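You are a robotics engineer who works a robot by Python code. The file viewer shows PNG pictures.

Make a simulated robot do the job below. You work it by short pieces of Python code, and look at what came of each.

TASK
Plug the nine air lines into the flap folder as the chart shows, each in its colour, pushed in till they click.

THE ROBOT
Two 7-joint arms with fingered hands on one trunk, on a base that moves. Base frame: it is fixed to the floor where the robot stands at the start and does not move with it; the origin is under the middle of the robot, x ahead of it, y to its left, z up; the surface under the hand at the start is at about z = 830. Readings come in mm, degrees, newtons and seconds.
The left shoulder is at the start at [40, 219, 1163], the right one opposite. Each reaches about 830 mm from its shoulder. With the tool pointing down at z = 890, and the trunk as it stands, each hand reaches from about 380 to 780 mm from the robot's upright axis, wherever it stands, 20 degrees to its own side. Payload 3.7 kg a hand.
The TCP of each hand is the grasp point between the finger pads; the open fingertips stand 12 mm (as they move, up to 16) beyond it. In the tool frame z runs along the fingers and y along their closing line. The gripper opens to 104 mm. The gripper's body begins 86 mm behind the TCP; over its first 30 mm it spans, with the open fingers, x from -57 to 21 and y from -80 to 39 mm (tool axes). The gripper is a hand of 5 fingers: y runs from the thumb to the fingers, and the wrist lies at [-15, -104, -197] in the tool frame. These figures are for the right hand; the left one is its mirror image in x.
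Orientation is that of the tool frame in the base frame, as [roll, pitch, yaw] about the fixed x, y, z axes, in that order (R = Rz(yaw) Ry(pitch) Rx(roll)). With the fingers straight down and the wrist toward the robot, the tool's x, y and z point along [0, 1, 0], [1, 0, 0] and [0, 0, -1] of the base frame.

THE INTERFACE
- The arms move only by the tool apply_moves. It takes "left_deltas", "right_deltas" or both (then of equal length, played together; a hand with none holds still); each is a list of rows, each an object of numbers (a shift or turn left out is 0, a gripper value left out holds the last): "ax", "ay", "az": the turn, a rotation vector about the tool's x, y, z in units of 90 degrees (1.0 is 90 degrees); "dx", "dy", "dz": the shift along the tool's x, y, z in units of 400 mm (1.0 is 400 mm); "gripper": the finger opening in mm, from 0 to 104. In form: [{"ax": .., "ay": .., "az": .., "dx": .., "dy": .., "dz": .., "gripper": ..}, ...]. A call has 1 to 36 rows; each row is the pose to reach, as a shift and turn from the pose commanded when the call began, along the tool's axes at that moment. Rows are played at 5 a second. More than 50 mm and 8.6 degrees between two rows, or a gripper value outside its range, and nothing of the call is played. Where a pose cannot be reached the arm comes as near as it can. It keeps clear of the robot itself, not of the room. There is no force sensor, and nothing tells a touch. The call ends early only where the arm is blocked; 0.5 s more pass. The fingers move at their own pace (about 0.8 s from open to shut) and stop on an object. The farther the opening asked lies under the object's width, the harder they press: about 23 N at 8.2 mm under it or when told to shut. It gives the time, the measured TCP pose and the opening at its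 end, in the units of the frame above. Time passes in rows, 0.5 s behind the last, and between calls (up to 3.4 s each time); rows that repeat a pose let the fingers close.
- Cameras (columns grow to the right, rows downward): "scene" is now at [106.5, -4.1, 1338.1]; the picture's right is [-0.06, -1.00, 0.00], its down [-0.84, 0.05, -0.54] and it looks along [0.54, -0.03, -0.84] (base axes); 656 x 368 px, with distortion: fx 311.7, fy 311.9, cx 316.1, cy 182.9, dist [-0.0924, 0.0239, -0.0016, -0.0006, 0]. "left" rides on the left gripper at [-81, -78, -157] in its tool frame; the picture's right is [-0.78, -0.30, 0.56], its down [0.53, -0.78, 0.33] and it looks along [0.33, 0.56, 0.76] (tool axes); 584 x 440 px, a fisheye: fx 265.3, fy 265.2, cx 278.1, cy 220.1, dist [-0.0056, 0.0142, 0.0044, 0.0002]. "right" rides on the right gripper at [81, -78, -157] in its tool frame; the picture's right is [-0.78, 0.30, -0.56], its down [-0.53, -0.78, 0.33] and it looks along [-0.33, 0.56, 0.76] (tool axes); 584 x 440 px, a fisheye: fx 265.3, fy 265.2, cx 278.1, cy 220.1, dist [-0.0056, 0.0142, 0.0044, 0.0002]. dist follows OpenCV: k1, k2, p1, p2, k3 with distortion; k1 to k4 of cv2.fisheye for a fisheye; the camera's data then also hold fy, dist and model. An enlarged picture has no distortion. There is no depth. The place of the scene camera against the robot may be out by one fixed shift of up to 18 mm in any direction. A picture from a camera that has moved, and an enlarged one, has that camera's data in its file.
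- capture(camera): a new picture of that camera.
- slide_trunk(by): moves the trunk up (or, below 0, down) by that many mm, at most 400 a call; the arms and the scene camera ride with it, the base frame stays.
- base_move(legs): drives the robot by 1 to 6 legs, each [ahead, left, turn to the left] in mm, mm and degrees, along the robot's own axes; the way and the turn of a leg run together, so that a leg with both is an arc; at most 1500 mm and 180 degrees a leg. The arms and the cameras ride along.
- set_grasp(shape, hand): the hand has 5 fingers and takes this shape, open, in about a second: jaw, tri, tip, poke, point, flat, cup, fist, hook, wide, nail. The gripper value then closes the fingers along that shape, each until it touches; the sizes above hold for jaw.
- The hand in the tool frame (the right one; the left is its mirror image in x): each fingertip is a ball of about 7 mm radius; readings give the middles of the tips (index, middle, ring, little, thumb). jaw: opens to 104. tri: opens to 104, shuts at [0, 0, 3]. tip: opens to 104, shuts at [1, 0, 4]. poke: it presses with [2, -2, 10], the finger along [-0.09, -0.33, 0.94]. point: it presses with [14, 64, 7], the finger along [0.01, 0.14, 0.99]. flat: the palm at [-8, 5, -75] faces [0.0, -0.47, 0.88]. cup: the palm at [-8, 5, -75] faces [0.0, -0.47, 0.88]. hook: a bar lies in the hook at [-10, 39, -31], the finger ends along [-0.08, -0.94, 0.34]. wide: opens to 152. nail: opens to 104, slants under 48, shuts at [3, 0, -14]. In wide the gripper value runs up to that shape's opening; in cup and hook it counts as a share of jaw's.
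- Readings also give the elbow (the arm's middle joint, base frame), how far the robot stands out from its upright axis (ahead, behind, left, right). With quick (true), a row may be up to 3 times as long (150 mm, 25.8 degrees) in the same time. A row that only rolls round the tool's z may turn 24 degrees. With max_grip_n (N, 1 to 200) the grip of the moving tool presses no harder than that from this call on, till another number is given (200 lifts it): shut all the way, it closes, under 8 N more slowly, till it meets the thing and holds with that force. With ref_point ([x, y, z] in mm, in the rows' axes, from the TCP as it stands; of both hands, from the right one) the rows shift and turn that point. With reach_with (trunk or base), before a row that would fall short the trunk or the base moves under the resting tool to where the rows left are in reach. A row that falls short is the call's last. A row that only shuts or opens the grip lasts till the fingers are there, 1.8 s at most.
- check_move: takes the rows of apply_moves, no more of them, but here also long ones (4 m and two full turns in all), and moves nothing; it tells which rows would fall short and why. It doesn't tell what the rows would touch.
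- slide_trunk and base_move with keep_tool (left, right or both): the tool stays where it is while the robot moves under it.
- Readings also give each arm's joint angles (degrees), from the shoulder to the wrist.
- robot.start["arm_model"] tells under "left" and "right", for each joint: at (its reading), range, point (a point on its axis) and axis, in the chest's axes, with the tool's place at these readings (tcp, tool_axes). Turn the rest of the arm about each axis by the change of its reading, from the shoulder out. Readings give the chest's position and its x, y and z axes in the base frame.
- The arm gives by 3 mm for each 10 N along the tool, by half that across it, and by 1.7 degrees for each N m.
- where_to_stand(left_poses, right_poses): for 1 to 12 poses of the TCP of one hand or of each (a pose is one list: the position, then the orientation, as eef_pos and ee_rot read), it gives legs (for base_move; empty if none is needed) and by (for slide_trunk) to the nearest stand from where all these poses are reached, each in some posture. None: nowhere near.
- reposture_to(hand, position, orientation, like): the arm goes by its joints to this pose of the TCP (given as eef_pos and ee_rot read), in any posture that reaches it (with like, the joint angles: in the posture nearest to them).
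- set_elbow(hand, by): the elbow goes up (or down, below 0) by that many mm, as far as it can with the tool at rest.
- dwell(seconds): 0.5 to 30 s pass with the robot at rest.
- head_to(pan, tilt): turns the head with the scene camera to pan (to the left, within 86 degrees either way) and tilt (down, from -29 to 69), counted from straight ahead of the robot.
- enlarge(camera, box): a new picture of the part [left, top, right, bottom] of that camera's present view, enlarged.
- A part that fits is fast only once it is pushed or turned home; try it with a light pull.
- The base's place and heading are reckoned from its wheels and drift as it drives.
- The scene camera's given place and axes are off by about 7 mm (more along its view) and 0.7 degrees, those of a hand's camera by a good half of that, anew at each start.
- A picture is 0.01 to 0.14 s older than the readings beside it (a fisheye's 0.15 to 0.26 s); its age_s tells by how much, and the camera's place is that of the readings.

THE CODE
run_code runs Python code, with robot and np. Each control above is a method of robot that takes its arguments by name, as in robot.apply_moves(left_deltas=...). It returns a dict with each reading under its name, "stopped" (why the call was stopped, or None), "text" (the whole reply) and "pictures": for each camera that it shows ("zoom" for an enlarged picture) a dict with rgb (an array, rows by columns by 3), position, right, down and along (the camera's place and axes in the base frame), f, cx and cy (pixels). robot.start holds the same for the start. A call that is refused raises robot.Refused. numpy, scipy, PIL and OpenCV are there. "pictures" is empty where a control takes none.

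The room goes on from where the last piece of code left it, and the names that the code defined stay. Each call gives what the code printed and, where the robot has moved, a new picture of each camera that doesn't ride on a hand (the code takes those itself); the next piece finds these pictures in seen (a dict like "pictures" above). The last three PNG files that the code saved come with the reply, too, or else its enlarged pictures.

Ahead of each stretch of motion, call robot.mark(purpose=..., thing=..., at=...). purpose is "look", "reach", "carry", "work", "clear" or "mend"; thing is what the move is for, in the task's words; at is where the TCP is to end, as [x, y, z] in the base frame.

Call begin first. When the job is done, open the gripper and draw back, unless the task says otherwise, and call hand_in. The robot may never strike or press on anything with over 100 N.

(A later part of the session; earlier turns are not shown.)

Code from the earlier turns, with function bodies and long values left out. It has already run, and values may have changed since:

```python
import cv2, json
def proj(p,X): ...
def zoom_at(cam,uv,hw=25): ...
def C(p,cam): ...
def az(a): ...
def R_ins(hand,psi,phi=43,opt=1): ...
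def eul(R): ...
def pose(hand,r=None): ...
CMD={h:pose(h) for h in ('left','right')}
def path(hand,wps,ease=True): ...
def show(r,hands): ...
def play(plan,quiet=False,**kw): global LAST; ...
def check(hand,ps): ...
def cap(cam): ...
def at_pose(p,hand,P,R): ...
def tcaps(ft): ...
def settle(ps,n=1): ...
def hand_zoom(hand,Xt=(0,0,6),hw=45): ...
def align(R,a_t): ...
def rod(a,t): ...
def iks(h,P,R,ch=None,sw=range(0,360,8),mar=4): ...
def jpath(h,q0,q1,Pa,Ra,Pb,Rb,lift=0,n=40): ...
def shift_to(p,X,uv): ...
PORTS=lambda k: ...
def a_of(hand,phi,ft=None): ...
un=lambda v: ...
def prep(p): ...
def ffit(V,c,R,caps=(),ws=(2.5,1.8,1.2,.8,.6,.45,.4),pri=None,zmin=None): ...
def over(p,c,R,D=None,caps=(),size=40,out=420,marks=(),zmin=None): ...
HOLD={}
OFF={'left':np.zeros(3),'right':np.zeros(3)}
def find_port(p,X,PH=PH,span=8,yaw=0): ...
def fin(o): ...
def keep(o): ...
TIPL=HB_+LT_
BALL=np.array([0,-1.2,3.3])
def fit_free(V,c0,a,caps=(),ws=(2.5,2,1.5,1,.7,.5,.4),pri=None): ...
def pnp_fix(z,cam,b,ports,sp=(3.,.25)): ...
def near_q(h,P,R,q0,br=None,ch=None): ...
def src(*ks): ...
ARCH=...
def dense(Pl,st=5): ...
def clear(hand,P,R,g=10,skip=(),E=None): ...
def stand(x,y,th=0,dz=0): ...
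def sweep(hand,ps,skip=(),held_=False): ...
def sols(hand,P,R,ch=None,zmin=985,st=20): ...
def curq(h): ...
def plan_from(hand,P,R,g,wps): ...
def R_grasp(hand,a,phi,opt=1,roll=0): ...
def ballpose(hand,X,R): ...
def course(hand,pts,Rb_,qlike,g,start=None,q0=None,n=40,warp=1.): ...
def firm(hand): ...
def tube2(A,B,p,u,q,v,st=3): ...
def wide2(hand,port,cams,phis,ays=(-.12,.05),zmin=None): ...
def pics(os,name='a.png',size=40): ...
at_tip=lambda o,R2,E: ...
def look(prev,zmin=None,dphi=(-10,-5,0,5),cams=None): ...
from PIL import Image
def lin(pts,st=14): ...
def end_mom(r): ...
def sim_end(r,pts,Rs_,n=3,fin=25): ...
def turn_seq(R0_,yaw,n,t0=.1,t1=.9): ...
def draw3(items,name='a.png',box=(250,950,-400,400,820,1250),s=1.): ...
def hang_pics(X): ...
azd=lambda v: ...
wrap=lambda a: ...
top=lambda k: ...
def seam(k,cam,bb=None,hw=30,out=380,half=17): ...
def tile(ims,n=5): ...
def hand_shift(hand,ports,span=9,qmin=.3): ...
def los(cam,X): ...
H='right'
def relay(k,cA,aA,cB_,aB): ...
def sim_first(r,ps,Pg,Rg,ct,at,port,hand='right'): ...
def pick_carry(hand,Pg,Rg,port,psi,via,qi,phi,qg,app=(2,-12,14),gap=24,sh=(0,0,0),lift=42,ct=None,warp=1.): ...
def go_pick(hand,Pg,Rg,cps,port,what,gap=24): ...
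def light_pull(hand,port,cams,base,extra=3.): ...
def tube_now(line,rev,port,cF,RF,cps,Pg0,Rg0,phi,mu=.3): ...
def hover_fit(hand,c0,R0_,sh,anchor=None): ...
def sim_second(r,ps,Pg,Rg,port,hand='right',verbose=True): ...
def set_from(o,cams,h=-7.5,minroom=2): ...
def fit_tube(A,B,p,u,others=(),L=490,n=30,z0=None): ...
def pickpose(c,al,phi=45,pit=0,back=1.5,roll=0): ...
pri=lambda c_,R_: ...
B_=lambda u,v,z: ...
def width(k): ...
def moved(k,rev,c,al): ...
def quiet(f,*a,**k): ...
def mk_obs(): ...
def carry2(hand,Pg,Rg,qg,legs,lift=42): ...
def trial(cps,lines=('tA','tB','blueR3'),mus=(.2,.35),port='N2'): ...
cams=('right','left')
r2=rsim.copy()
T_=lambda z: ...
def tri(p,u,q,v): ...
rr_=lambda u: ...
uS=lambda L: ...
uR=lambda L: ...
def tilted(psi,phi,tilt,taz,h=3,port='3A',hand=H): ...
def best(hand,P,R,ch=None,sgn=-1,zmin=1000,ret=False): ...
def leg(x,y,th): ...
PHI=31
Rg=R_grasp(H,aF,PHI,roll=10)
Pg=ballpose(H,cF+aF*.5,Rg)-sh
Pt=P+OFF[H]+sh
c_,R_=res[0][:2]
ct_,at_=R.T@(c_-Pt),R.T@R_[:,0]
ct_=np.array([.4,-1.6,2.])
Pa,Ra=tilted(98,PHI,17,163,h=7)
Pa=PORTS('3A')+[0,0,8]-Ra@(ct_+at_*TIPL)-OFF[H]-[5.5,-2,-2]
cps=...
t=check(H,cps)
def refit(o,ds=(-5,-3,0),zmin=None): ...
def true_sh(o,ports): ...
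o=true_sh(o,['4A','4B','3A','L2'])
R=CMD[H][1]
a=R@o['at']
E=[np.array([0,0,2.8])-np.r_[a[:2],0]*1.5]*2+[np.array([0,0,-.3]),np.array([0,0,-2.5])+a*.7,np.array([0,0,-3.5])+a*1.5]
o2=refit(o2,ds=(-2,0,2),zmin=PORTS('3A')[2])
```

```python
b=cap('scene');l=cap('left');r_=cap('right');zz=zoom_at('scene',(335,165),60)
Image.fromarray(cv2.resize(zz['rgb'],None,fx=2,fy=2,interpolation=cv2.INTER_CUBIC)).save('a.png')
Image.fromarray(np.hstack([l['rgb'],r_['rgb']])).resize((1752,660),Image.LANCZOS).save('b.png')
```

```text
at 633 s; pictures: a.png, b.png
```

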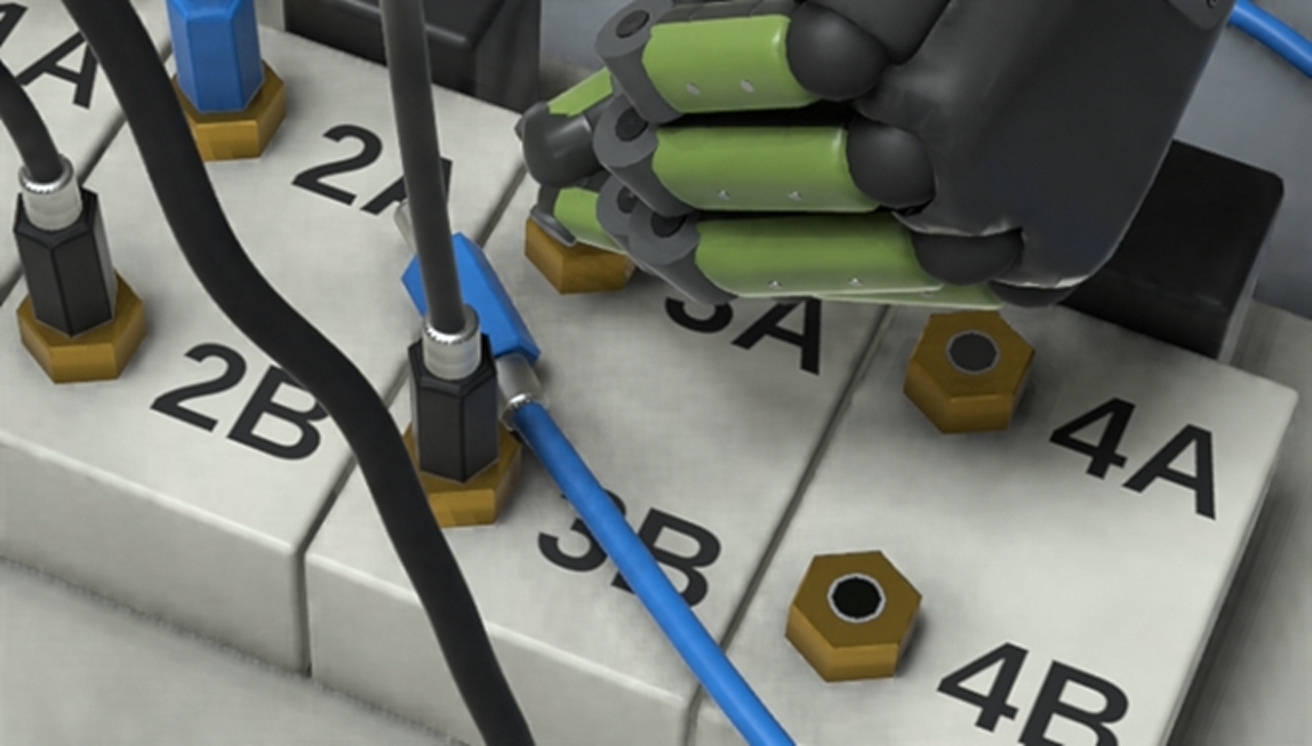

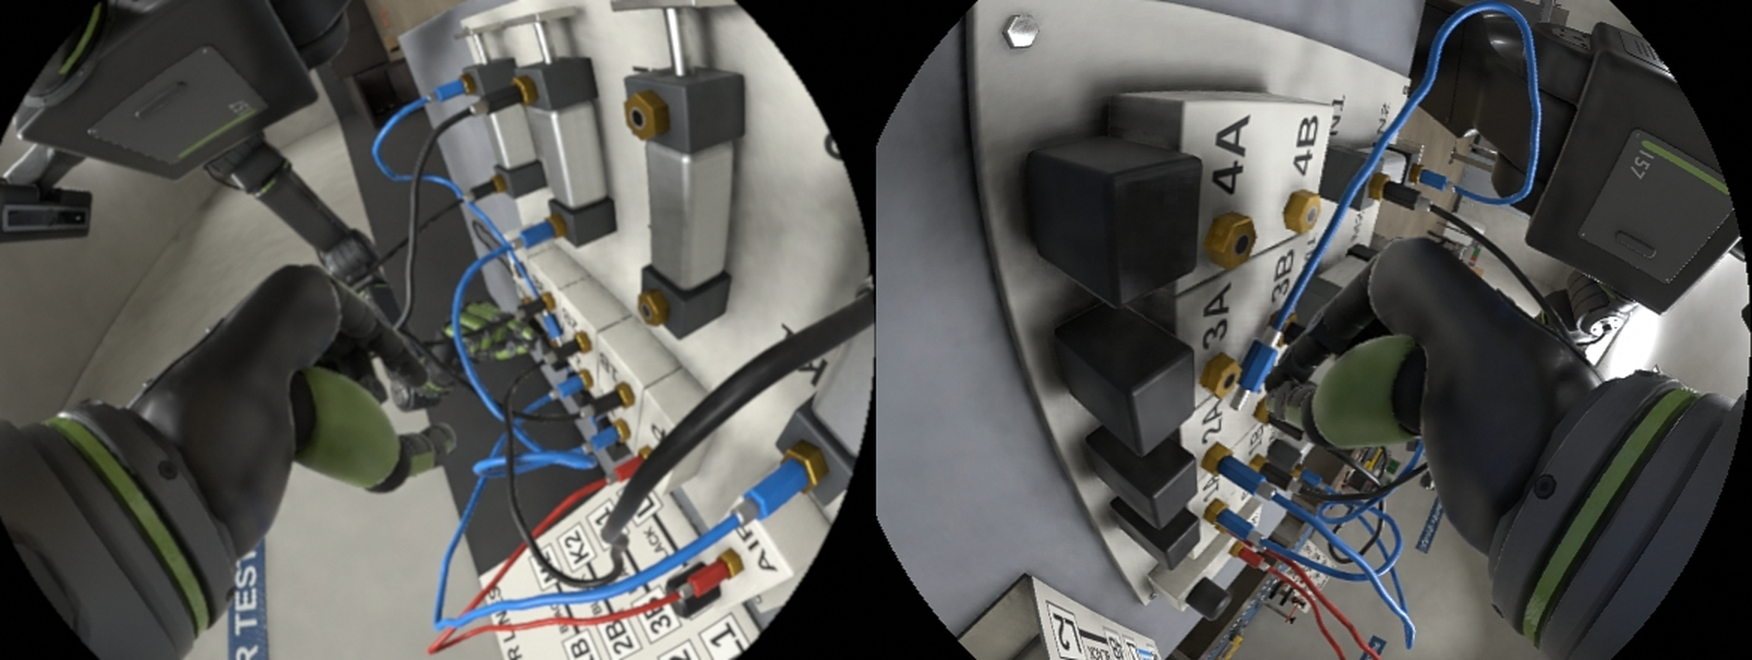

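```python
sh=hand_shift(H,['4A','4B','3A']);P,R=CMD[H];Pt=P+OFF[H]+sh
pR=C(at_pose(r_,H,Pt,R),H);pSf=C(b,'scene');pZ=C(zz,'scene')
Xr,e1=tri(pZ,(524/2,410/2),pR,rr_((1278,334)));Xf,e2=tri(pZ,(403/2,208/2),pR,rr_((1240,403)));print(Xr.round(1),e1,Xf.round(1),e2)
aF=un(Xf-Xr);cF=Xr+aF*22.8
pS=prep(pnp_fix(zoom_at('scene',proj(pSf,cF),40),'scene',b,('4B','4A','L2','L1')));pH=prep(C(at_pose(hand_zoom(H,R.T@(cF-Pt),45),H,Pt,R),H))
pL=prep(C(zoom_at('left',proj(C(l,'left'),cF),36),'left'));uv,q=find_port(pL,PORTS('4B'),span=12);print('left q',q);pL=shift_to(pL,PORTS('4B'),uv) if q>.3 else pL
res=sorted([fit_free([pS,pH],cF+aF*i+[0,0,j],un(aF+[0,0,k]),ws=(1.5,1.,.7,.5,.4)) for i in(-3,0,3) for j in(-1.5,1.5) for k in(-.1,0,.1)],key=lambda x:-x[2])
for c,Rr,s_,cost in res[:3]: print(c.round(1),eul(Rr).round(1),cost,'nose',(c+Rr[:,0]*TIPL).round(1))
cF,RF=res[0][:2];Image.fromarray(np.hstack([over(v,cF,RF,out=500,size=40) for v in(pS,pH,pL)])).save('a.png')
im=cv2.resize(b['rgb'][130:330,270:450],None,fx=5,fy=5,interpolation=cv2.INTER_CUBIC);im2=cv2.resize(r_['rgb'][0:250,230:470],None,fx=4,fy=4,interpolation=cv2.INTER_CUBIC);Image.fromarray(np.hstack([im,im2])).save('b.png');print({k:PORTS(k).round(1) for k in('3A','3B','2A','2B','4A','4B','N2')})
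```

```text
[('4A', 0.49, [3.4, 2.3, -1.7]), ('4B', 0.8, [2.8, 3.0, -1.6]), ('3A', 0.56, [5.2, 2.3, -0.8])] -> [ 5.   1.3 -0.4]
[ 499.6 -131.2  883.9] 1.148463949961464 [ 535.4 -103.3  883.8] 3.783408539876343
scene tied to ['4B', '4A', 'L2', 'L1'] [-0.24 -0.19  0.02  0.01 -0.03 -0.  ]
left q 0.44246283173561096
[ 516.8 -118.4  881.5] [13.4 -0.1 36.7] [(45, 122), (189, 252)] nose [ 538.4 -102.3  881.6]
[ 517.2 -119.   881.9] [56.3  0.4 37.5] [(35, 121), (190, 251)] nose [ 538.5 -102.6  881.7]
[ 517.  -118.7  882.8] [45.4 -4.4 36.8] [(53, 122), (98, 271)] nose [ 538.5 -102.6  884.8]
{'3A': array([ 542.7, -134.1,  884.6]), '3B': array([ 489.2, -122.1,  884.6]), '2A': array([558.4, -64. , 884.6]), '2B': array([504.9, -52. , 884.6]), '4A': array([ 527. , -204.2,  884.6]), '4B': array([ 473.4, -192.2,  884.6]), 'N2': array([ 254.9, -139.9,  884.6])}
at 633 s; pictures: a.png, b.png
```

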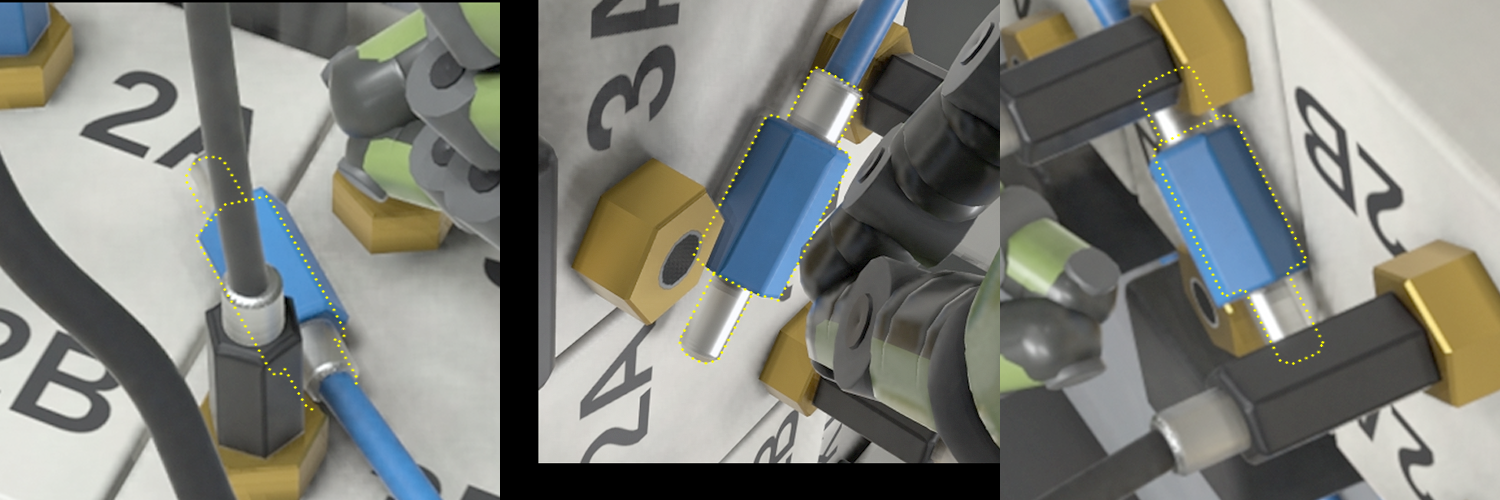

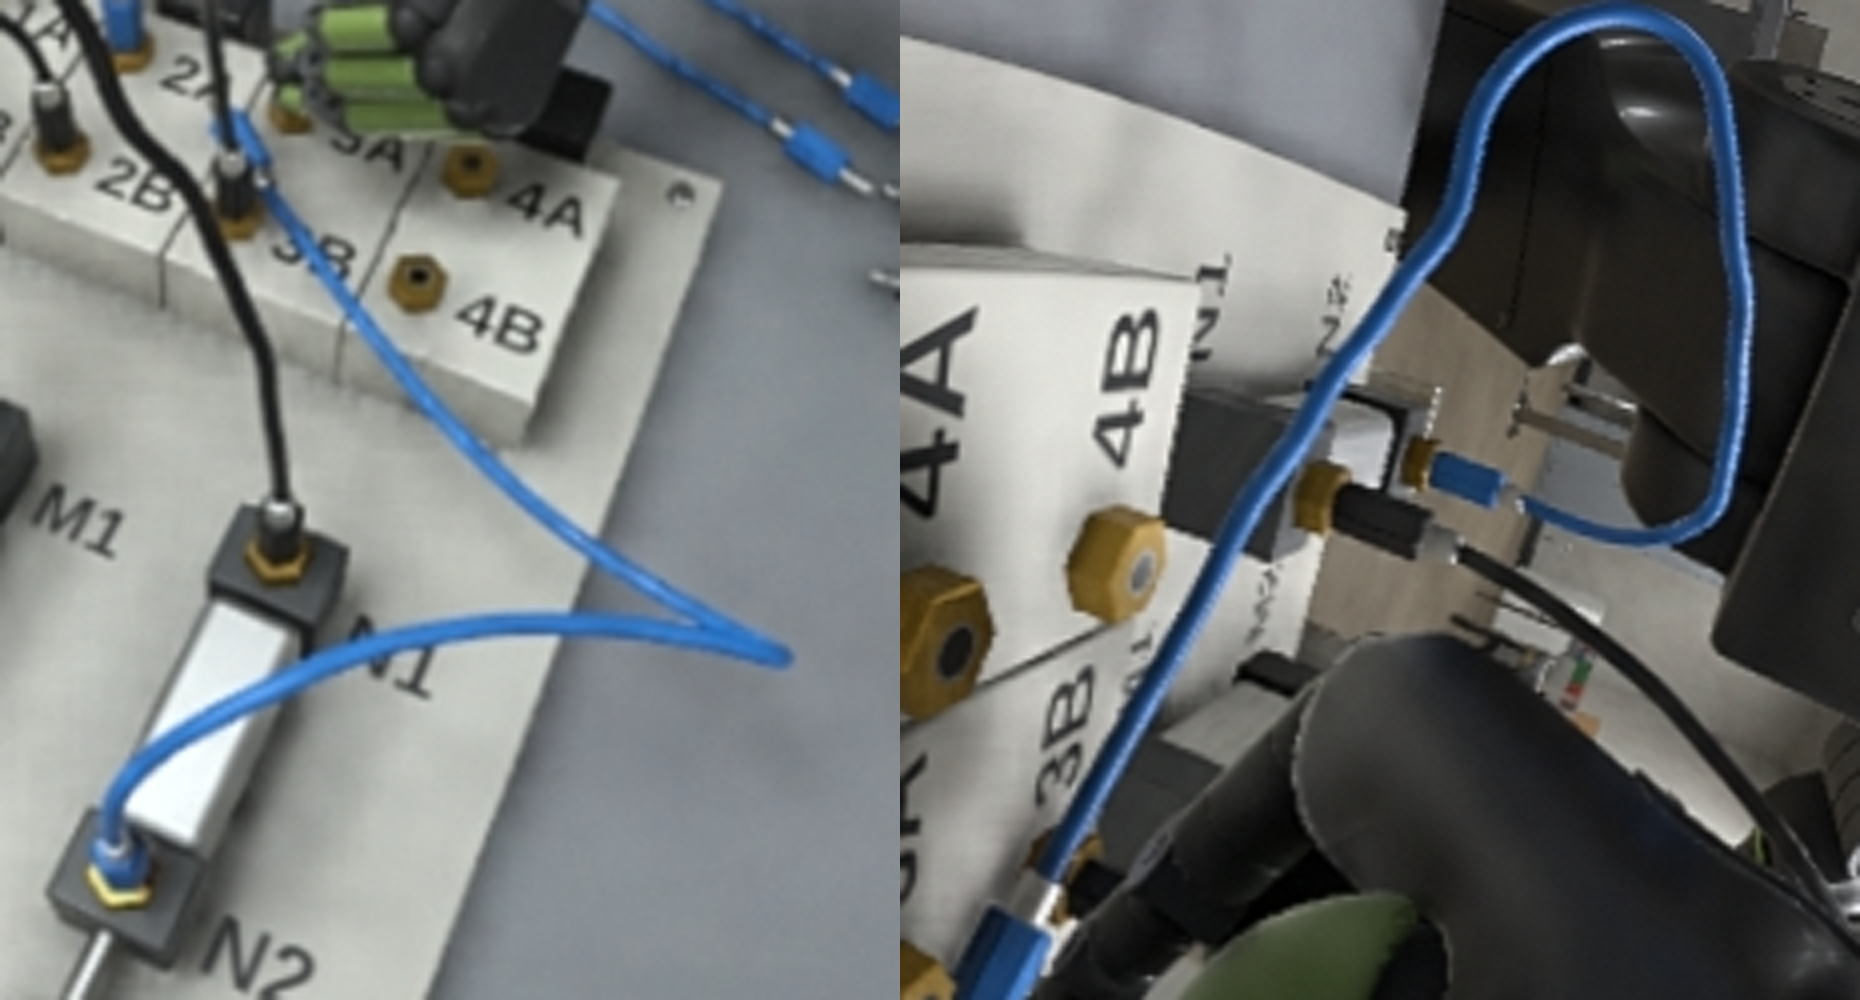

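```python
uS=lambda L:np.array([(270+x/5-.4,130+y/5-.4) for x,y in L]);uR=lambda L:np.array([(230+(x-900)/4-.4,y/4-.4) for x,y in L])
BL=tube2(top('N2'),cF-RF[:,0]*22.8,pSf,uS([(115,840),(118,800),(160,745),(250,695),(370,648),(500,625),(620,625),(720,640),(785,658),(740,635),(660,590),(560,530),(470,450),(380,345),(300,235),(268,192)]),pR,uR([(1525,505),(1600,535),(1670,538),(1718,510),(1738,400),(1740,260),(1718,100),(1680,35),(1615,12),(1545,38),(1485,105),(1455,215),(1390,300),(1310,430),(1235,540),(1170,660),(1100,790),(1052,875)]))
obsA=mk_obs()
def to_shape(r,Xs,n=40):
    """pull the model onto a traced tube, let its twist relax"""
    r=r.copy();r.obs=None;Y=dense(Xs,1);Y=Y[np.linspace(0,len(Y)-1,25).astype(int)];X0=r.X.copy();ob=[8,12,16,20,24]
    for t in np.linspace(0,1,25)[1:]: r.step(pin_=[(i,X0[i]+(Y[i]-X0[i])*t+[0,0,90*np.sin(np.pi*t)*(i>10)]) for i in ob],n=6)
    return r,Y
rN=r2.copy();rN.P0=top('N2');rN,Y=to_shape(rN,BL)
for i in range(4): rN.step(pin_=[(24,Y[24]),(25,cF),(26,cF+RF[:,0]*25.5)],n=20)
print(rN.X[::2].round().astype(int).tolist());print(Y[::2].round().astype(int).tolist());print('end frame',rN.Rs[-1].round(2).tolist());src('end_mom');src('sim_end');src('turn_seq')
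```

```text
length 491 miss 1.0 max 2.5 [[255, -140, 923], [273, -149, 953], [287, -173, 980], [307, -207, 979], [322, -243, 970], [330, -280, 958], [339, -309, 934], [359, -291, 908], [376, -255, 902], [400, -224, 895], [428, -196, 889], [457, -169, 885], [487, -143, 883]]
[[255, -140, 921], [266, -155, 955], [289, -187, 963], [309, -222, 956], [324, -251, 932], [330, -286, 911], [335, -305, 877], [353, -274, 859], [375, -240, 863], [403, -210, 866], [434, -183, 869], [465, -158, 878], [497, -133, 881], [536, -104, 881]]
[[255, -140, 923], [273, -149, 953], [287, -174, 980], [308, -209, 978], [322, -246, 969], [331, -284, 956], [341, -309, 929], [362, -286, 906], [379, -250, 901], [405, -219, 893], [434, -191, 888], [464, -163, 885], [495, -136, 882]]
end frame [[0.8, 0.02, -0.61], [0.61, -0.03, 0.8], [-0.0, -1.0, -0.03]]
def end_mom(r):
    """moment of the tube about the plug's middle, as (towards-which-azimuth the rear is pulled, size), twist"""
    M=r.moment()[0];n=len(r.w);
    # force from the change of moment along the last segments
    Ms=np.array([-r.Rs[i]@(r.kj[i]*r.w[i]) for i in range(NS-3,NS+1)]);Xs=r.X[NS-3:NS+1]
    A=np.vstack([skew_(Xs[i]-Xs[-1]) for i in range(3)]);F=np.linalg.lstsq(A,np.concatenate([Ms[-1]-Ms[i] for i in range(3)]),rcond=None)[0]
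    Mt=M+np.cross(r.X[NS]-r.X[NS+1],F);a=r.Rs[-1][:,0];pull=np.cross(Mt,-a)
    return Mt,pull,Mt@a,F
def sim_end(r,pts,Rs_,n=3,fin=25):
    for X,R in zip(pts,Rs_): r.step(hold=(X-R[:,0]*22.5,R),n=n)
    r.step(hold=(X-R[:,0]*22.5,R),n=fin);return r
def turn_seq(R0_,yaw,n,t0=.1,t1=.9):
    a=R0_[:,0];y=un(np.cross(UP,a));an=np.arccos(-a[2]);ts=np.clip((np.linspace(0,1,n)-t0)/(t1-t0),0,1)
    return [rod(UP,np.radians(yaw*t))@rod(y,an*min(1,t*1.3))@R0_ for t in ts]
at 633 s; pictures: none, as the robot has not moved
```

```python
print([k for k in vars(rN)]);print(rN.kj[:3],getattr(rN,'wt',None))
def stiff(r,f):
    r=r.copy();r.kj=r.kj*f;return r
rS=stiff(rN,1.7)
for i in range(4): rS.step(pin_=[(24,Y[24]),(25,cF),(26,cF+RF[:,0]*25.5)],n=20)
print(rS.X[::4].round().astype(int).tolist())
it=[]
for yaw in(90,135,180,205,235,270,-90,-135,-160):
    r=rS.copy();r.obs=obsA;X=PORTS('3A');pts=lin([cF,cF+[0,-15,40],X+[-10,-25,70],X+[0,0,38]],5);r=sim_end(r,pts,turn_seq(r.Rs[-1],yaw,len(pts),.1,.85),fin=40);Mt,pull,tw,F=end_mom(r);psi=wrap(37+180+yaw)
    print('yaw %4d psi %4d | pull %2d toward %4d | hinge %3d side %3d twist %3d | F'%(yaw,psi,np.linalg.norm(pull)/1000,azd(pull),pull@az(psi)/1000,pull@az(psi+90)/1000,tw/1000),(F/1000).round(2),'apex',r.X[12].round());it.append((r.X,(int(np.clip(yaw,0,255)),0 if yaw>0 else 180,int(np.clip(270-yaw,0,255))),2))
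draw3(it,box=(150,700,-450,200,820,1150),s=1.3)
```

```text
['ka', 'l', 'EI', 'GJ', 'Wp', 'mu', 'w', 'Q0', 'Nn', 'obs', 'P0', 'R0', 'X', 'Rs', 'kj']
[[142517.55 185087.72 185087.72]
 [ 71258.77  92543.86  92543.86]
 [ 71258.77  92543.86  92543.86]] None
[[255, -140, 921], [289, -187, 963], [324, -251, 932], [335, -305, 877], [375, -240, 863], [434, -183, 869], [497, -133, 881]]
yaw   90 psi  -53 | pull 35 toward -165 | hinge -13 side -32 twist   2 | F [-0.18 -0.01 -0.21] apex [ 384. -215. 1102.]
yaw  135 psi   -8 | pull 34 toward  172 | hinge -34 side   0 twist   0 | F [-0.19 -0.   -0.2 ] apex [ 385.  -86. 1112.]
yaw  180 psi   37 | pull 32 toward  173 | hinge -23 side  22 twist   0 | F [-0.16 -0.02 -0.2 ] apex [ 384.  -64. 1102.]
yaw  205 psi   62 | pull 30 toward  177 | hinge -13 side  27 twist   0 | F [-0.14 -0.03 -0.19] apex [ 383.  -67. 1104.]
yaw  235 psi   92 | pull 30 toward -176 | hinge   0 side  30 twist   2 | F [-0.14 -0.04 -0.19] apex [ 381.  -77. 1108.]
yaw  270 psi  127 | pull 28 toward -171 | hinge  13 side  25 twist   5 | F [-0.13 -0.04 -0.17] apex [ 379.  -82. 1109.]
yaw  -90 psi  127 | pull 43 toward -166 | hinge  17 side  39 twist  -8 | F [-0.13 -0.04 -0.23] apex [ 393. -258.  977.]
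yaw -135 psi   82 | pull 46 toward -172 | hinge -12 side  44 twist  -8 | F [-0.13 -0.04 -0.24] apex [ 401. -234.  947.]
yaw -160 psi   57 | pull 47 toward -176 | hinge -28 side  38 twist  -7 | F [-0.14 -0.04 -0.24] apex [ 406. -214.  932.]
at 633 s; pictures: a.png
```

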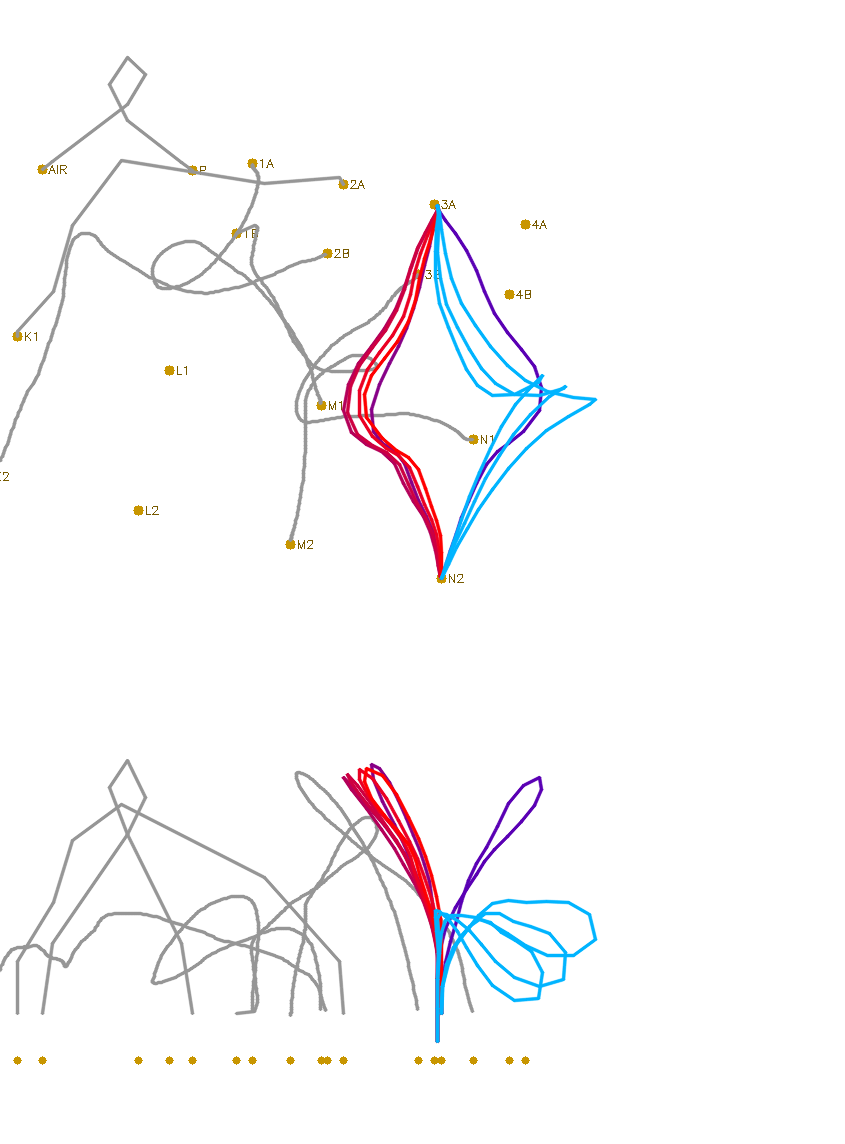

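```python
im=cv2.resize(b['rgb'][40:270,180:360],None,fx=5,fy=5,interpolation=cv2.INTER_CUBIC)
for k,v in ARCH.items(): cv2.polylines(im,[((proj(pSf,v)-[180,40])*5+2).astype(np.int32)],False,(255,255,0),1)
im2=cv2.resize(l['rgb'][40:440,170:420],None,fx=1150/400,fy=1150/400,interpolation=cv2.INTER_CUBIC);pLf=C(l,'left')
for k,v in ARCH.items(): cv2.polylines(im2,[((proj(pLf,v)-[170,40])*1150/400+1).astype(np.int32)],False,(255,255,0),1)
Image.fromarray(np.hstack([im,im2])).save('a.png')
for phi in(0,15,28,40):
  for dy in(-12,0,15):
    R=R_grasp(H,az(37+dy),phi);P=ballpose(H,cF-aF*2,R);s=best(H,P,R,sgn=0,ret=True);print(phi,dy,np.round(clear(H,P+OFF[H],R,14)),int(s[0]),None if s[1] is None else (s[1].round(),s[2].round()))
```

```text
0 -12 [  9.  11. -25. 195.] 20 (array([ 100.,   -2., -123.,   81.,  -87.,   94.,  -21.]), array([ 442., -292., 1222.]))
0 0 [  7.   7. -46. 290.] 22 (array([ 102.,   -1., -123.,   87.,  -92.,   91.,  -27.]), array([ 444., -301., 1231.]))
0 15 [  6.   1. -43. 375.] 23 (array([  99.,    5., -119.,   95., -105.,   91.,  -35.]), array([ 454., -329., 1217.]))
15 -12 [  9.   5. -36. 450.] 21 (array([ 102.,   -1., -124.,   93.,  -97.,   90.,   -2.]), array([ 443., -300., 1232.]))
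15 0 [  7.   2. -35. 455.] 22 (array([  99.,    5., -120.,  100., -109.,   92.,   -9.]), array([ 454., -329., 1215.]))
15 15 [  6.  -4. -26. 280.] 25 (array([ 100.,    9., -122.,  107., -118.,   86.,  -18.]), array([ 458., -353., 1222.]))
28 -12 [  6.   3. -52. 300.] 20 (array([ 102.,   -1., -126.,  101., -108.,   92.,   15.]), array([ 443., -298., 1228.]))
28 0 [  5.  -2. -36. 225.] 21 (array([  98.,    6., -123.,  108., -121.,   93.,    6.]), array([ 456., -335., 1209.]))
28 15 [  4.  -8. -20. 175.] 23 (array([  94.,   15., -119.,  115., -136.,   91.,   -7.]), array([ 465., -385., 1185.]))
40 -12 [  3.   1. -21. 220.] 18 (array([  99.,   -3., -129.,  106.,   62.,  -96., -151.]), array([ 443., -291., 1212.]))
40 0 [  2.  -4. -37. 215.] 17 (array([  95.,    6., -126.,  113., -133.,   97.,   19.]), array([ 458., -335., 1192.]))
40 15 [  2. -10. -14. 100.] 17 (array([  96.,   13., -129.,  119., -147.,   89.,   10.]), array([ 464., -376., 1197.]))
at 633 s; pictures: a.png
```

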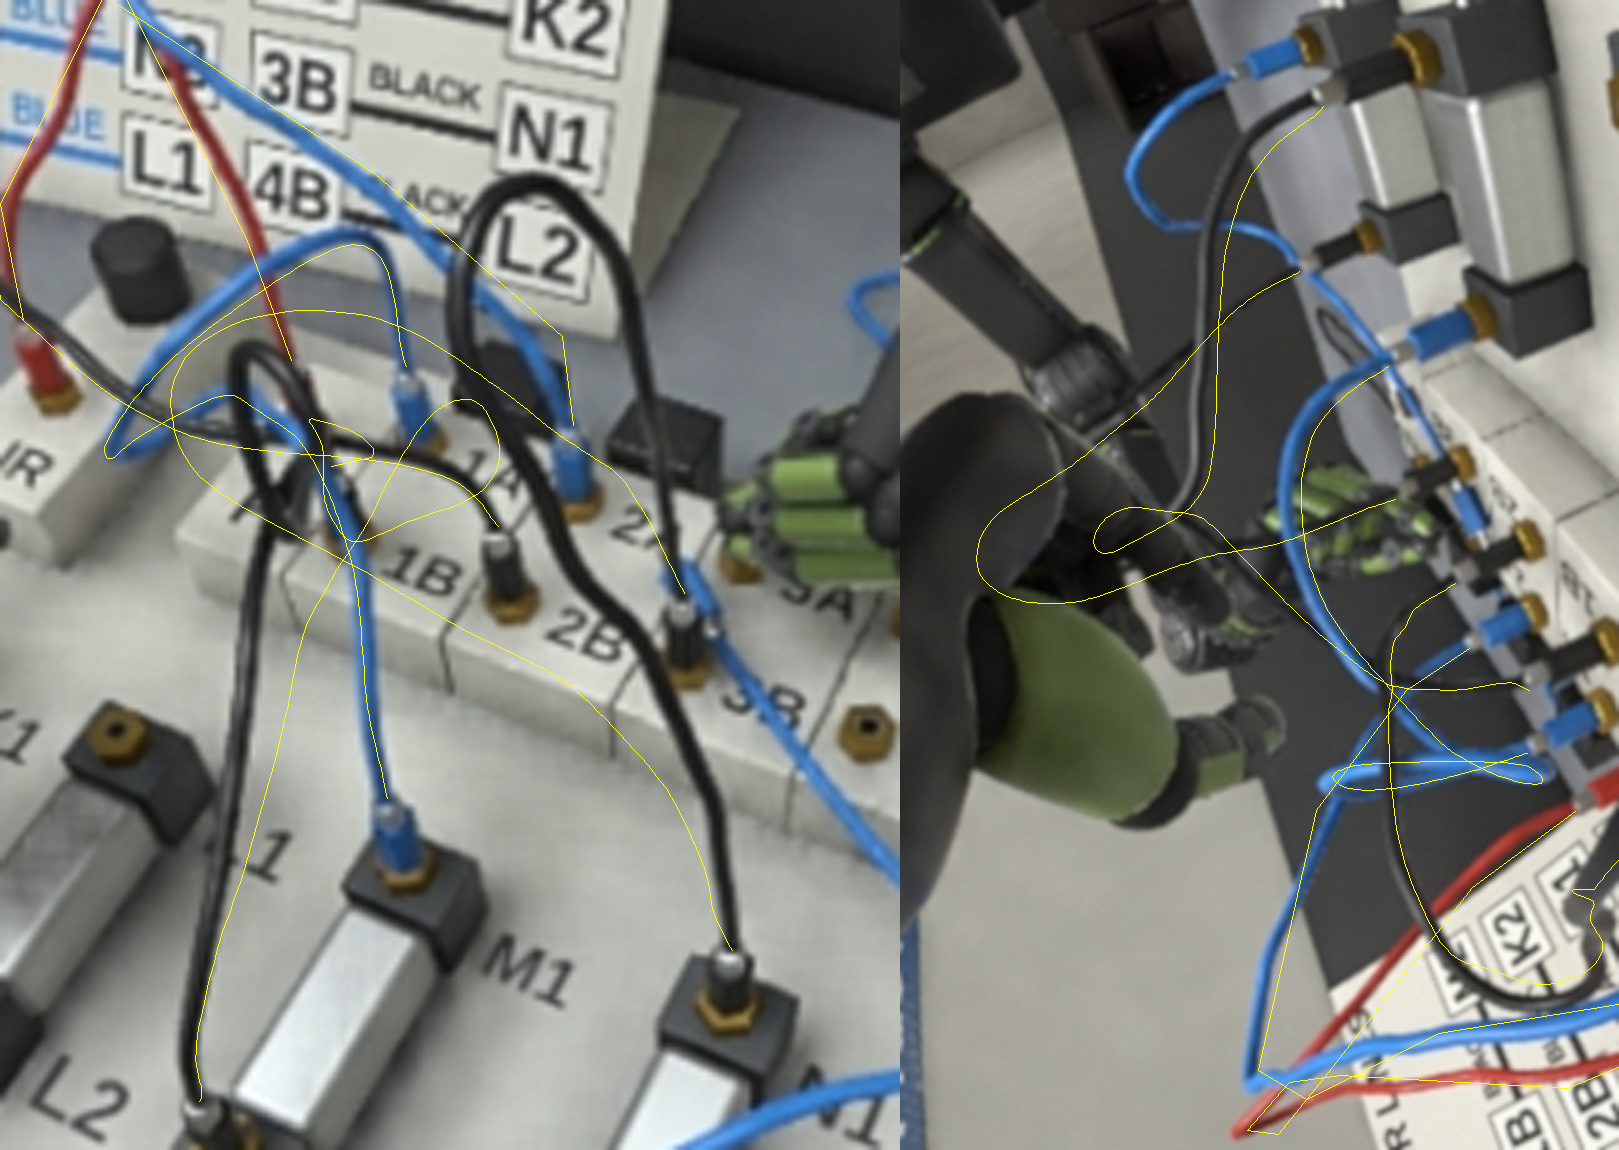

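```python
uS=lambda L:np.array([(180+x/5-.4,40+y/5-.4) for x,y in L]);uL=lambda L:np.array([(170+(x-900)/2.875-.35,40+y/2.875-.35) for x,y in L])
ARCH['3B']=fit_tube(top('N1'),top('3B'),pSf,uS([(732,955),(715,810),(660,670),(580,575),(520,460),(470,360),(458,270),(485,200),(535,182),(590,215),(630,290),(652,420),(672,540),(682,605)]),[(pLf,uL([(1300,270),(1240,310),(1190,350),(1130,390)])),(pLf,uL([(1395,500),(1330,525),(1255,550)]))],z0=170)
ARCH['1B']=fit_tube(top('M2'),top('1B'),pSf,uS([(200,1100),(190,1030),(215,870),(245,650),(270,540),(300,500),(310,440),(290,375),(255,347),(238,390),(255,470),(290,520),(320,510),(335,480)]),[(pLf,uL([(1320,97),(1240,150),(1210,250),(1200,400),(1185,505)])),(pLf,uL([(1210,540),(1290,610),(1380,680),(1460,683),(1525,680)]))],z0=120)
ARCH['blue']=dense(BL,3)[:-25]
def tiltB(psi,phi,tilt,taz,h=3,port='3A',opt=-1):
    a_=a_of(H,phi)*[opt,1,1];R=rod(az(taz+90),np.radians(tilt))@align(R_ins(H,psi,opt=opt),a_);return PORTS(port)+[0,0,h]-R@(BALL+a_*(TIPL+1)),R
for phi,dy in((40,0),(40,-10),(33,-8)):
    R=R_grasp(H,az(37+dy),phi,opt=-1);P=ballpose(H,cF-aF*1,R);print('pick',phi,dy,np.round(clear(H,P+OFF[H],R,14)));sols(H,P,R,st=25)
ARCH.pop('blue')
for psi,tl in((70,20),(90,20),(110,20),(90,0)):
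    P,R=tiltB(psi,40,tl,175,h=0 if tl else -10);print('ins',psi,tl,np.round(clear(H,P,R)));sols(H,P,R,st=25)
```

```text
len 485 cost 22.5 [[362, -164, 922], [369, -158, 966], [377, -147, 1009], [377, -134, 1052], [378, -115, 1093], [402, -93, 1122], [445, -89, 1120], [475, -99, 1090], [482, -110, 1047], [480, -115, 1002], [485, -118, 958]]
len 482 cost 113.3 [[282, -23, 922], [299, -28, 962], [338, -27, 986], [376, -25, 1008], [419, -21, 1015], [461, -11, 1002], [496, 14, 997], [495, 29, 979], [457, 4, 979], [464, -8, 973], [495, 7, 944]]
pick 40 0 [  1.  -3. -10.  80.]
   [ 58.  46. -75. 110.  79. -38. -70.] [ 400. -556. 1054.]
   [ 69.  47. -89. 110.  82. -30. -67.] [ 415. -556. 1093.]
   [  95.   41. -123.  110.   92.   -9.  -64.] [ 441. -527. 1188.]
   [  58.   46.  -75.  110. -101.   38.  110.] [ 400. -556. 1054.]
   [ 69.  47. -89. 110. -98.  30. 113.] [ 415. -556. 1093.]
   [  95.   41. -123.  110.  -88.    9.  116.] [ 441. -527. 1188.]
pick 40 -10 [  2.  -2. -14.  80.]
   [ 58.  46. -78. 115.  58. -37. -44.] [ 401. -555. 1055.]
   [ 70.  46. -92. 115.  56. -30. -36.] [ 417. -554. 1095.]
   [  96.   40. -125.  115.   27.  -15.    8.] [ 444. -520. 1192.]
   [  58.   46.  -78.  115. -122.   37.  135.] [ 401. -555. 1055.]
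   [  70.   46.  -92.  115. -124.   30.  144.] [ 417. -554. 1095.]
pick 33 -8 [  3.  -0. -17.  75.]
   [ 61.  44. -76. 110.  72. -43. -52.] [ 410. -544. 1061.]
   [ 72.  45. -90. 110.  74. -35. -48.] [ 424. -544. 1100.]
   [  97.   39. -122.  110.   75.  -14.  -35.] [ 445. -515. 1196.]
   [  61.   44.  -76.  110. -108.   43.  128.] [ 410. -544. 1061.]
   [  72.   45.  -90.  110. -106.   35.  132.] [ 424. -544. 1100.]
   [  97.   39. -122.  110. -105.   14.  145.] [ 445. -515. 1196.]
ins 70 20 [24.  8.  7.  0.]
   [ 53.  41. -94. 123. -27. -79. 148.] [ 394. -534. 1022.]
   [  64.   39. -107.  123.  -24.  -83.  156.] [ 419. -521. 1057.]
   [ 53.  41. -94. 123. 153.  79. -32.] [ 394. -534. 1022.]
   [  64.   39. -107.  123.  156.   83.  -24.] [ 419. -521. 1057.]
ins 90 20 [32. 17. 24.  0.]
   [ 50.  50. -83. 123. -18. -50. 131.] [ 372. -582. 1037.]
   [ 63.  50. -99. 123. -21. -53. 142.] [ 396. -575. 1074.]
   [  90.   41. -132.  123.  156.   61.  -13.] [ 441. -526. 1163.]
ins 110 20 [34. 25. 31.  0.]
   [ 49.  53. -72. 116.  17. -26.  92.] [ 365. -597. 1044.]
   [ 62.  55. -89. 116.   4. -25. 112.] [ 385. -595. 1083.]
   [  93.   48. -128.  116.  -28.  -30.  160.] [ 425. -561. 1176.]
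   [  93.   48. -128.  116.  152.   30.  -20.] [ 425. -561. 1176.]
ins 90 0 [11. 26. 33.  0.]
   [ 52.  51. -77. 118.  15. -43. 121.] [ 378. -583. 1047.]
   [ 65.  52. -93. 118.  10. -42. 134.] [ 398. -580. 1086.]
at 633 s; pictures: none, as the robot has not moved
```

```python
def lst(P,R,f,ch=None,zmin=960,st=12,mar=3,n=4):
    S=sorted([(q,E) for q,E in iks(H,P,R,ch,sw=range(0,360,st),mar=mar) if E[2]>zmin and f(q)],key=lambda s:s[1][2]);S=[S[i] for i in np.unique(np.linspace(0,len(S)-1,n).astype(int))] if S else []
    return ' '.join('%s z%d'%(q.round().astype(int).tolist(),E[2]) for q,E in S)
for psi in(90,105,120,135,150):
  for tl in(20,0):
    P,R=tiltB(psi,42,tl,178,h=0 if tl else -14);print('ins',psi,tl,np.round(clear(H,P,R)),lst(P,R,lambda q:q[4]+q[6]<-150,n=3))
print()
for psi in(90,105,120,135,150):
  for tl in(20,0):
    P,R=tiltB(psi,42,tl,178,h=0 if tl else -14);print('old stand',psi,tl,lst(P,R,lambda q:q[4]+q[6]<-150,ch=stand(0,-100,0),n=3))
```

```text
ins 90 20 [32. 17. 24.  0.] 
ins 90 0 [10. 26. 34.  0.] [28, 40, -46, 118, -157, 53, -87] z961 [39, 46, -60, 118, -160, 49, -74] z1002
ins 105 20 [33. 23. 30.  0.] 
ins 105 0 [15. 33. 40.  0.] [29, 40, -40, 111, -131, 46, -117] z962 [51, 51, -70, 111, -136, 31, -95] z1045 [81, 51, -109, 111, -160, 20, -55] z1136
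ins 120 20 [34. 29. 35.  0.] [28, 41, -38, 112, -124, 41, -146] z963 [37, 48, -52, 112, -126, 32, -136] z1003 [66, 54, -89, 112, -147, 17, -100] z1093
ins 120 0 [17. 40. 47.  0.] [33, 38, -37, 100, -106, 51, -147] z966 [52, 49, -67, 100, -96, 32, -142] z1043 [101, 41, -136, 100, -114, -8, -95] z1207
ins 135 20 [35. 35. 40.  0.] [43, 45, -51, 103, -99, 42, -167] z1010 [54, 49, -67, 103, -93, 32, -165] z1052 [104, 41, -137, 103, -119, -9, -113] z1223
ins 135 0 [18. 46. 53.  0.] [103, 33, -144, 88, -147, -28, -64] z1222
ins 150 20 [36. 40. 43.  0.] 
ins 150 0 [19. 43. 47.  0.] 

old stand 90 20 [40, 42, -59, 106, -160, 26, -97] z985
old stand 90 0 [38, 33, -45, 99, -129, 46, -120] z962 [57, 42, -72, 99, -129, 32, -102] z1038 [81, 42, -105, 99, -143, 18, -69] z1123
old stand 105 20 [44, 40, -55, 98, -113, 27, -148] z993 [54, 44, -71, 98, -115, 18, -139] z1032 [99, 36, -134, 98, -66, -19, -155] z1194
old stand 105 0 [42, 30, -42, 87, -104, 51, -150] z971 [68, 41, -85, 87, -80, 25, -149] z1077 [103, 28, -142, 87, -119, -16, -79] z1218
old stand 120 20 [98, 35, -130, 88, -140, -17, -89] z1191 [104, 29, -143, 88, -117, -23, -105] z1222
old stand 120 0 [98, 25, -138, 72, -157, -33, -50] z1195
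old stand 135 20 [102, 26, -139, 76, -155, -34, -75] z1213
old stand 135 0 
old stand 150 20 
old stand 150 0
at 633 s; pictures: none, as the robot has not moved
```

```python
ARCH['blue']=dense(BL,3)[:-25];P,R=CMD[H];Rg=R_grasp(H,az(29),40,opt=-1);Pg=ballpose(H,cF-aF*1,Rg)
for S_,E_ in(([-5,-70,60],[25,-70,75]),([0,-120,70],[20,-100,80]),([10,-90,50],[30,-60,60])):
    Ps=P+S_;Pe=Pg+E_;qa=near_q(H,Ps,R,curq(H));qb=near_q(H,Pe,Rg,np.array([60,46,-78,112,-118,36,130.]),br=1);print(qa.round(),qb.round())
    J=[(p,r,14) for p,r,_ in jpath(H,qa,qb,Ps,R,Pe,Rg,n=16)];sweep(H,J);print([p.round().astype(int).tolist() for p,r,g in J[::2]])
ARCH.pop('blue');
```

```text
[  73.   49.  -75.   88.  129.  -84. -162.] [ 64.  59. -70. 118. -95.  42. 116.]
hard  45 32 44 76 99 99 99 99 99 99 99 99 99 99 99 76
plugs 99 99 99 99 99 99 99 99 99 99 99 99 99 99 71 62
arch  92 99 99 99 99 99 99 99 99 99 86 58 28 17 25 43
tips  99 99 99 99 99 99 99 99 99 99 99 99 67 48 46 66
[[566, -221, 935], [656, -250, 927], [720, -257, 972], [739, -233, 1040], [706, -187, 1094], [636, -143, 1103], [566, -130, 1057], [535, -162, 987]]
[  76.   55.  -78.   88.  133.  -88. -167.] [ 66.  65. -72. 120. -89.  40. 111.]
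hard  64 56 69 93 99 99 99 99 99 99 99 99 99 99 99 80
plugs 99 99 99 99 99 99 99 99 99 99 99 99 99 99 91 86
arch  99 99 99 99 99 99 99 99 99 99 99 93 62 50 56 72
tips  99 99 99 99 99 99 99 99 99 99 99 99 94 72 71 90
[[568, -275, 942], [656, -310, 928], [722, -323, 969], [747, -299, 1034], [722, -247, 1090], [656, -192, 1104], [580, -168, 1063], [537, -193, 994]]
[  76.   50.  -80.   84.  131.  -85. -167.] [ 64.  56. -72. 116. -97.  40. 116.]
hard  33 27 42 72 98 99 99 99 99 99 99 99 99 99 87 61
plugs 99 99 99 99 99 99 99 99 99 99 99 99 99 89 57 48
arch  99 99 99 99 99 99 99 99 99 99 90 60 33 17 18 33
tips  99 99 99 99 99 99 99 99 99 99 99 99 80 57 47 59
[[578, -244, 922], [666, -276, 908], [731, -282, 949], [753, -252, 1014], [723, -198, 1069], [653, -145, 1080], [579, -126, 1038], [542, -154, 971]]
at 633 s; pictures: none, as the robot has not moved
```

```python
P,R=CMD[H];Ps=P+[0,-115,70];Pe=Pg+[20,-95,78]
ps=path(H,[(P+[2,-10,14],R,10,18),(Ps,R,14,45)]);print(check(H,ps));sweep(H,ps)
robot.mark(purpose='mend',thing='blue air line plug that slipped onto the valve block',at=list(Pg))
play({H:ps});qb=near_q(H,Pe,Rg,np.array([64,62,-72,118,-95,40,114.]),br=1);print(qb.round())
r=robot.reposture_to(hand=H,position=[float(v) for v in Pe],orientation=[float(v) for v in eul(Rg)],like=[float(v) for v in qb]);LAST=r;CMD[H]=(Pe.copy(),Rg.copy());print(OFF[H]);show(r,[H]);print(r['stopped'])
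Image.fromarray(np.hstack([cap('left')['rgb'],cap('right')['rgb']])).resize((1752,660)).save('b.png')
```

```text
every row is in reach
right 
hard  38 47 71 96
plugs 26 61 99 99
arch  32 64 99 99
tips  30 55 90 99
right t 634.5 pos [ 530.5 -253.   975.9] err [ 5.68 -0.29  0.51] rot err 0.65 gap 15.4 q [  74.   54.  -75.   88.  131.  -89. -166.] elbow [400.1, -592.1, 1126.0] chest z 1174.6
[ 67.  64. -73. 120. -90.  40. 112.]
[0.9  3.31 1.67]
right t 640.6 pos [ 532.7 -216.7  960.2] err [-0.01  0.57 -0.19] rot err 0.14 gap 15.5 q [ 67.  64. -74. 120. -90.  39. 112.] elbow [364.2, -633.3, 1123.5] chest z 1177.0
None
at 641 s; pictures: scene, b.png
```

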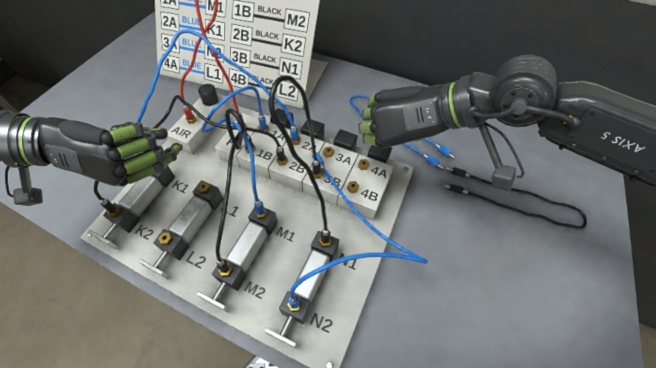

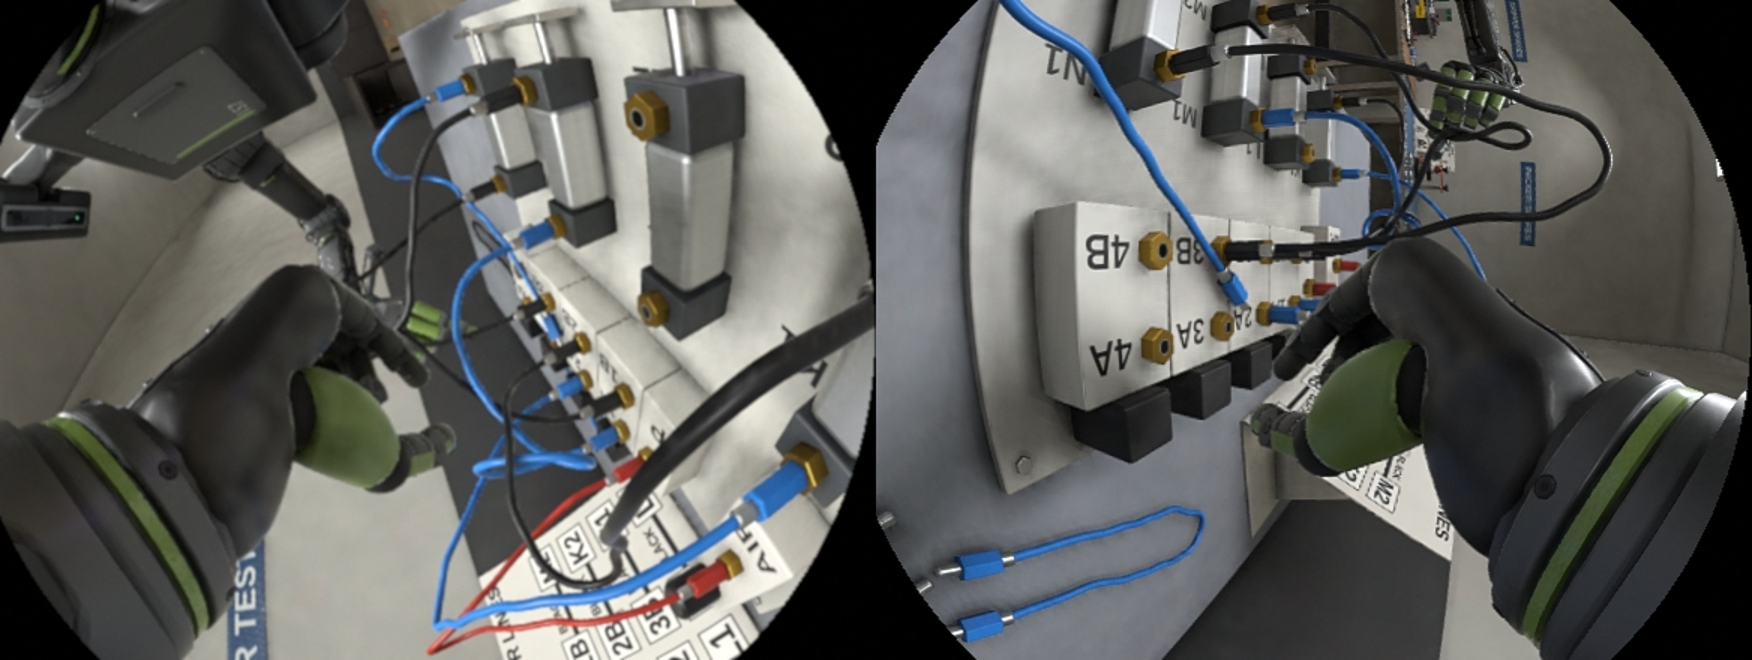

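```python
OFF[H]=np.array([1.,2,0]);sh=hand_shift(H,['4A','4B','3A','L1']);ARCH['blue']=dense(BL,3)[:-25]
Ph=ballpose(H,cF+az(29)*6+[0,0,22],Rg)-sh
ps=settle(path(H,[(Ph+[8,-16,16],Rg,14,40),(Ph,Rg,14,12)]));print(check(H,ps));sweep(H,ps);ARCH.pop('blue')
play({H:ps});sh=hand_shift(H,['4A','4B','3A','L1']);P,R=CMD[H];Pt=P+OFF[H]+sh;ft=np.array(LAST[H+'_fingertips']);caps=[(Pt+R@a_,Pt+R@b_,r_) for a_,b_,r_ in tcaps(ft)]
b=cap('scene');l=cap('left');pS=prep(pnp_fix(zoom_at('scene',proj(C(b,'scene'),cF+[0,0,10]),40),'scene',b,('4B','4A','L2','L1')));pH=prep(C(at_pose(hand_zoom(H,R.T@(cF+[0,0,8]-Pt),55),H,Pt,R),H))
pL=prep(C(zoom_at('left',proj(C(l,'left'),cF+[0,0,15]),36),'left'));uv,q=find_port(pL,PORTS('4B'),span=12);print('left q',q);pL=shift_to(pL,PORTS('4B'),uv) if q>.3 else pL
Image.fromarray(np.hstack([over(v,cF,RF,out=640,size=50,marks=[Pt+R@ft[0],Pt+R@ft[4]]) for v in(pS,pH,pL)])).save('a.png');print(ft[[0,4]])
```

```text
[('4A', 0.62, [1.0, 1.0, 1.6]), ('4B', 0.63, [1.3, 0.9, 1.3]), ('3A', 0.68, [0.5, 0.8, 1.5]), ('L1', 0.73, [-0.1, 0.5, 1.6])] -> [0.8 0.7 1.5]
every row is in reach
right 
hard  63 49 35 28 22 22
plugs 48 17 3 1 5 5
arch  36 4 -8 -11 -15 -15
tips  55 30 23 25 29 29
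right t 642.2 pos [ 519.3 -118.   909. ] err [1.42 0.16 4.48] rot err 0.80 gap 12.0 q [  63.   46.  -78.  114. -114.   38.  131.] elbow [412.1, -554.5, 1074.7] chest z 1177.2
[('4A', 0.37, [3.6, 1.1, 4.5]), ('4B', 0.49, [4.3, 1.9, 3.5]), ('3A', 0.46, [3.3, 0.9, 5.2]), ('L1', 0.64, [2.7, 2.1, 6.9])] -> [2.8 0.4 5.7]
scene tied to ['4B', '4A', 'L2', 'L1'] [-0.35 -0.05  0.09  0.01 -0.04 -0.02]
left q 0.20910704135894775
[[  1.2  11.8   3.4]
 [ -0.4 -14.5   3.3]]
at 642 s; pictures: scene, a.png
```

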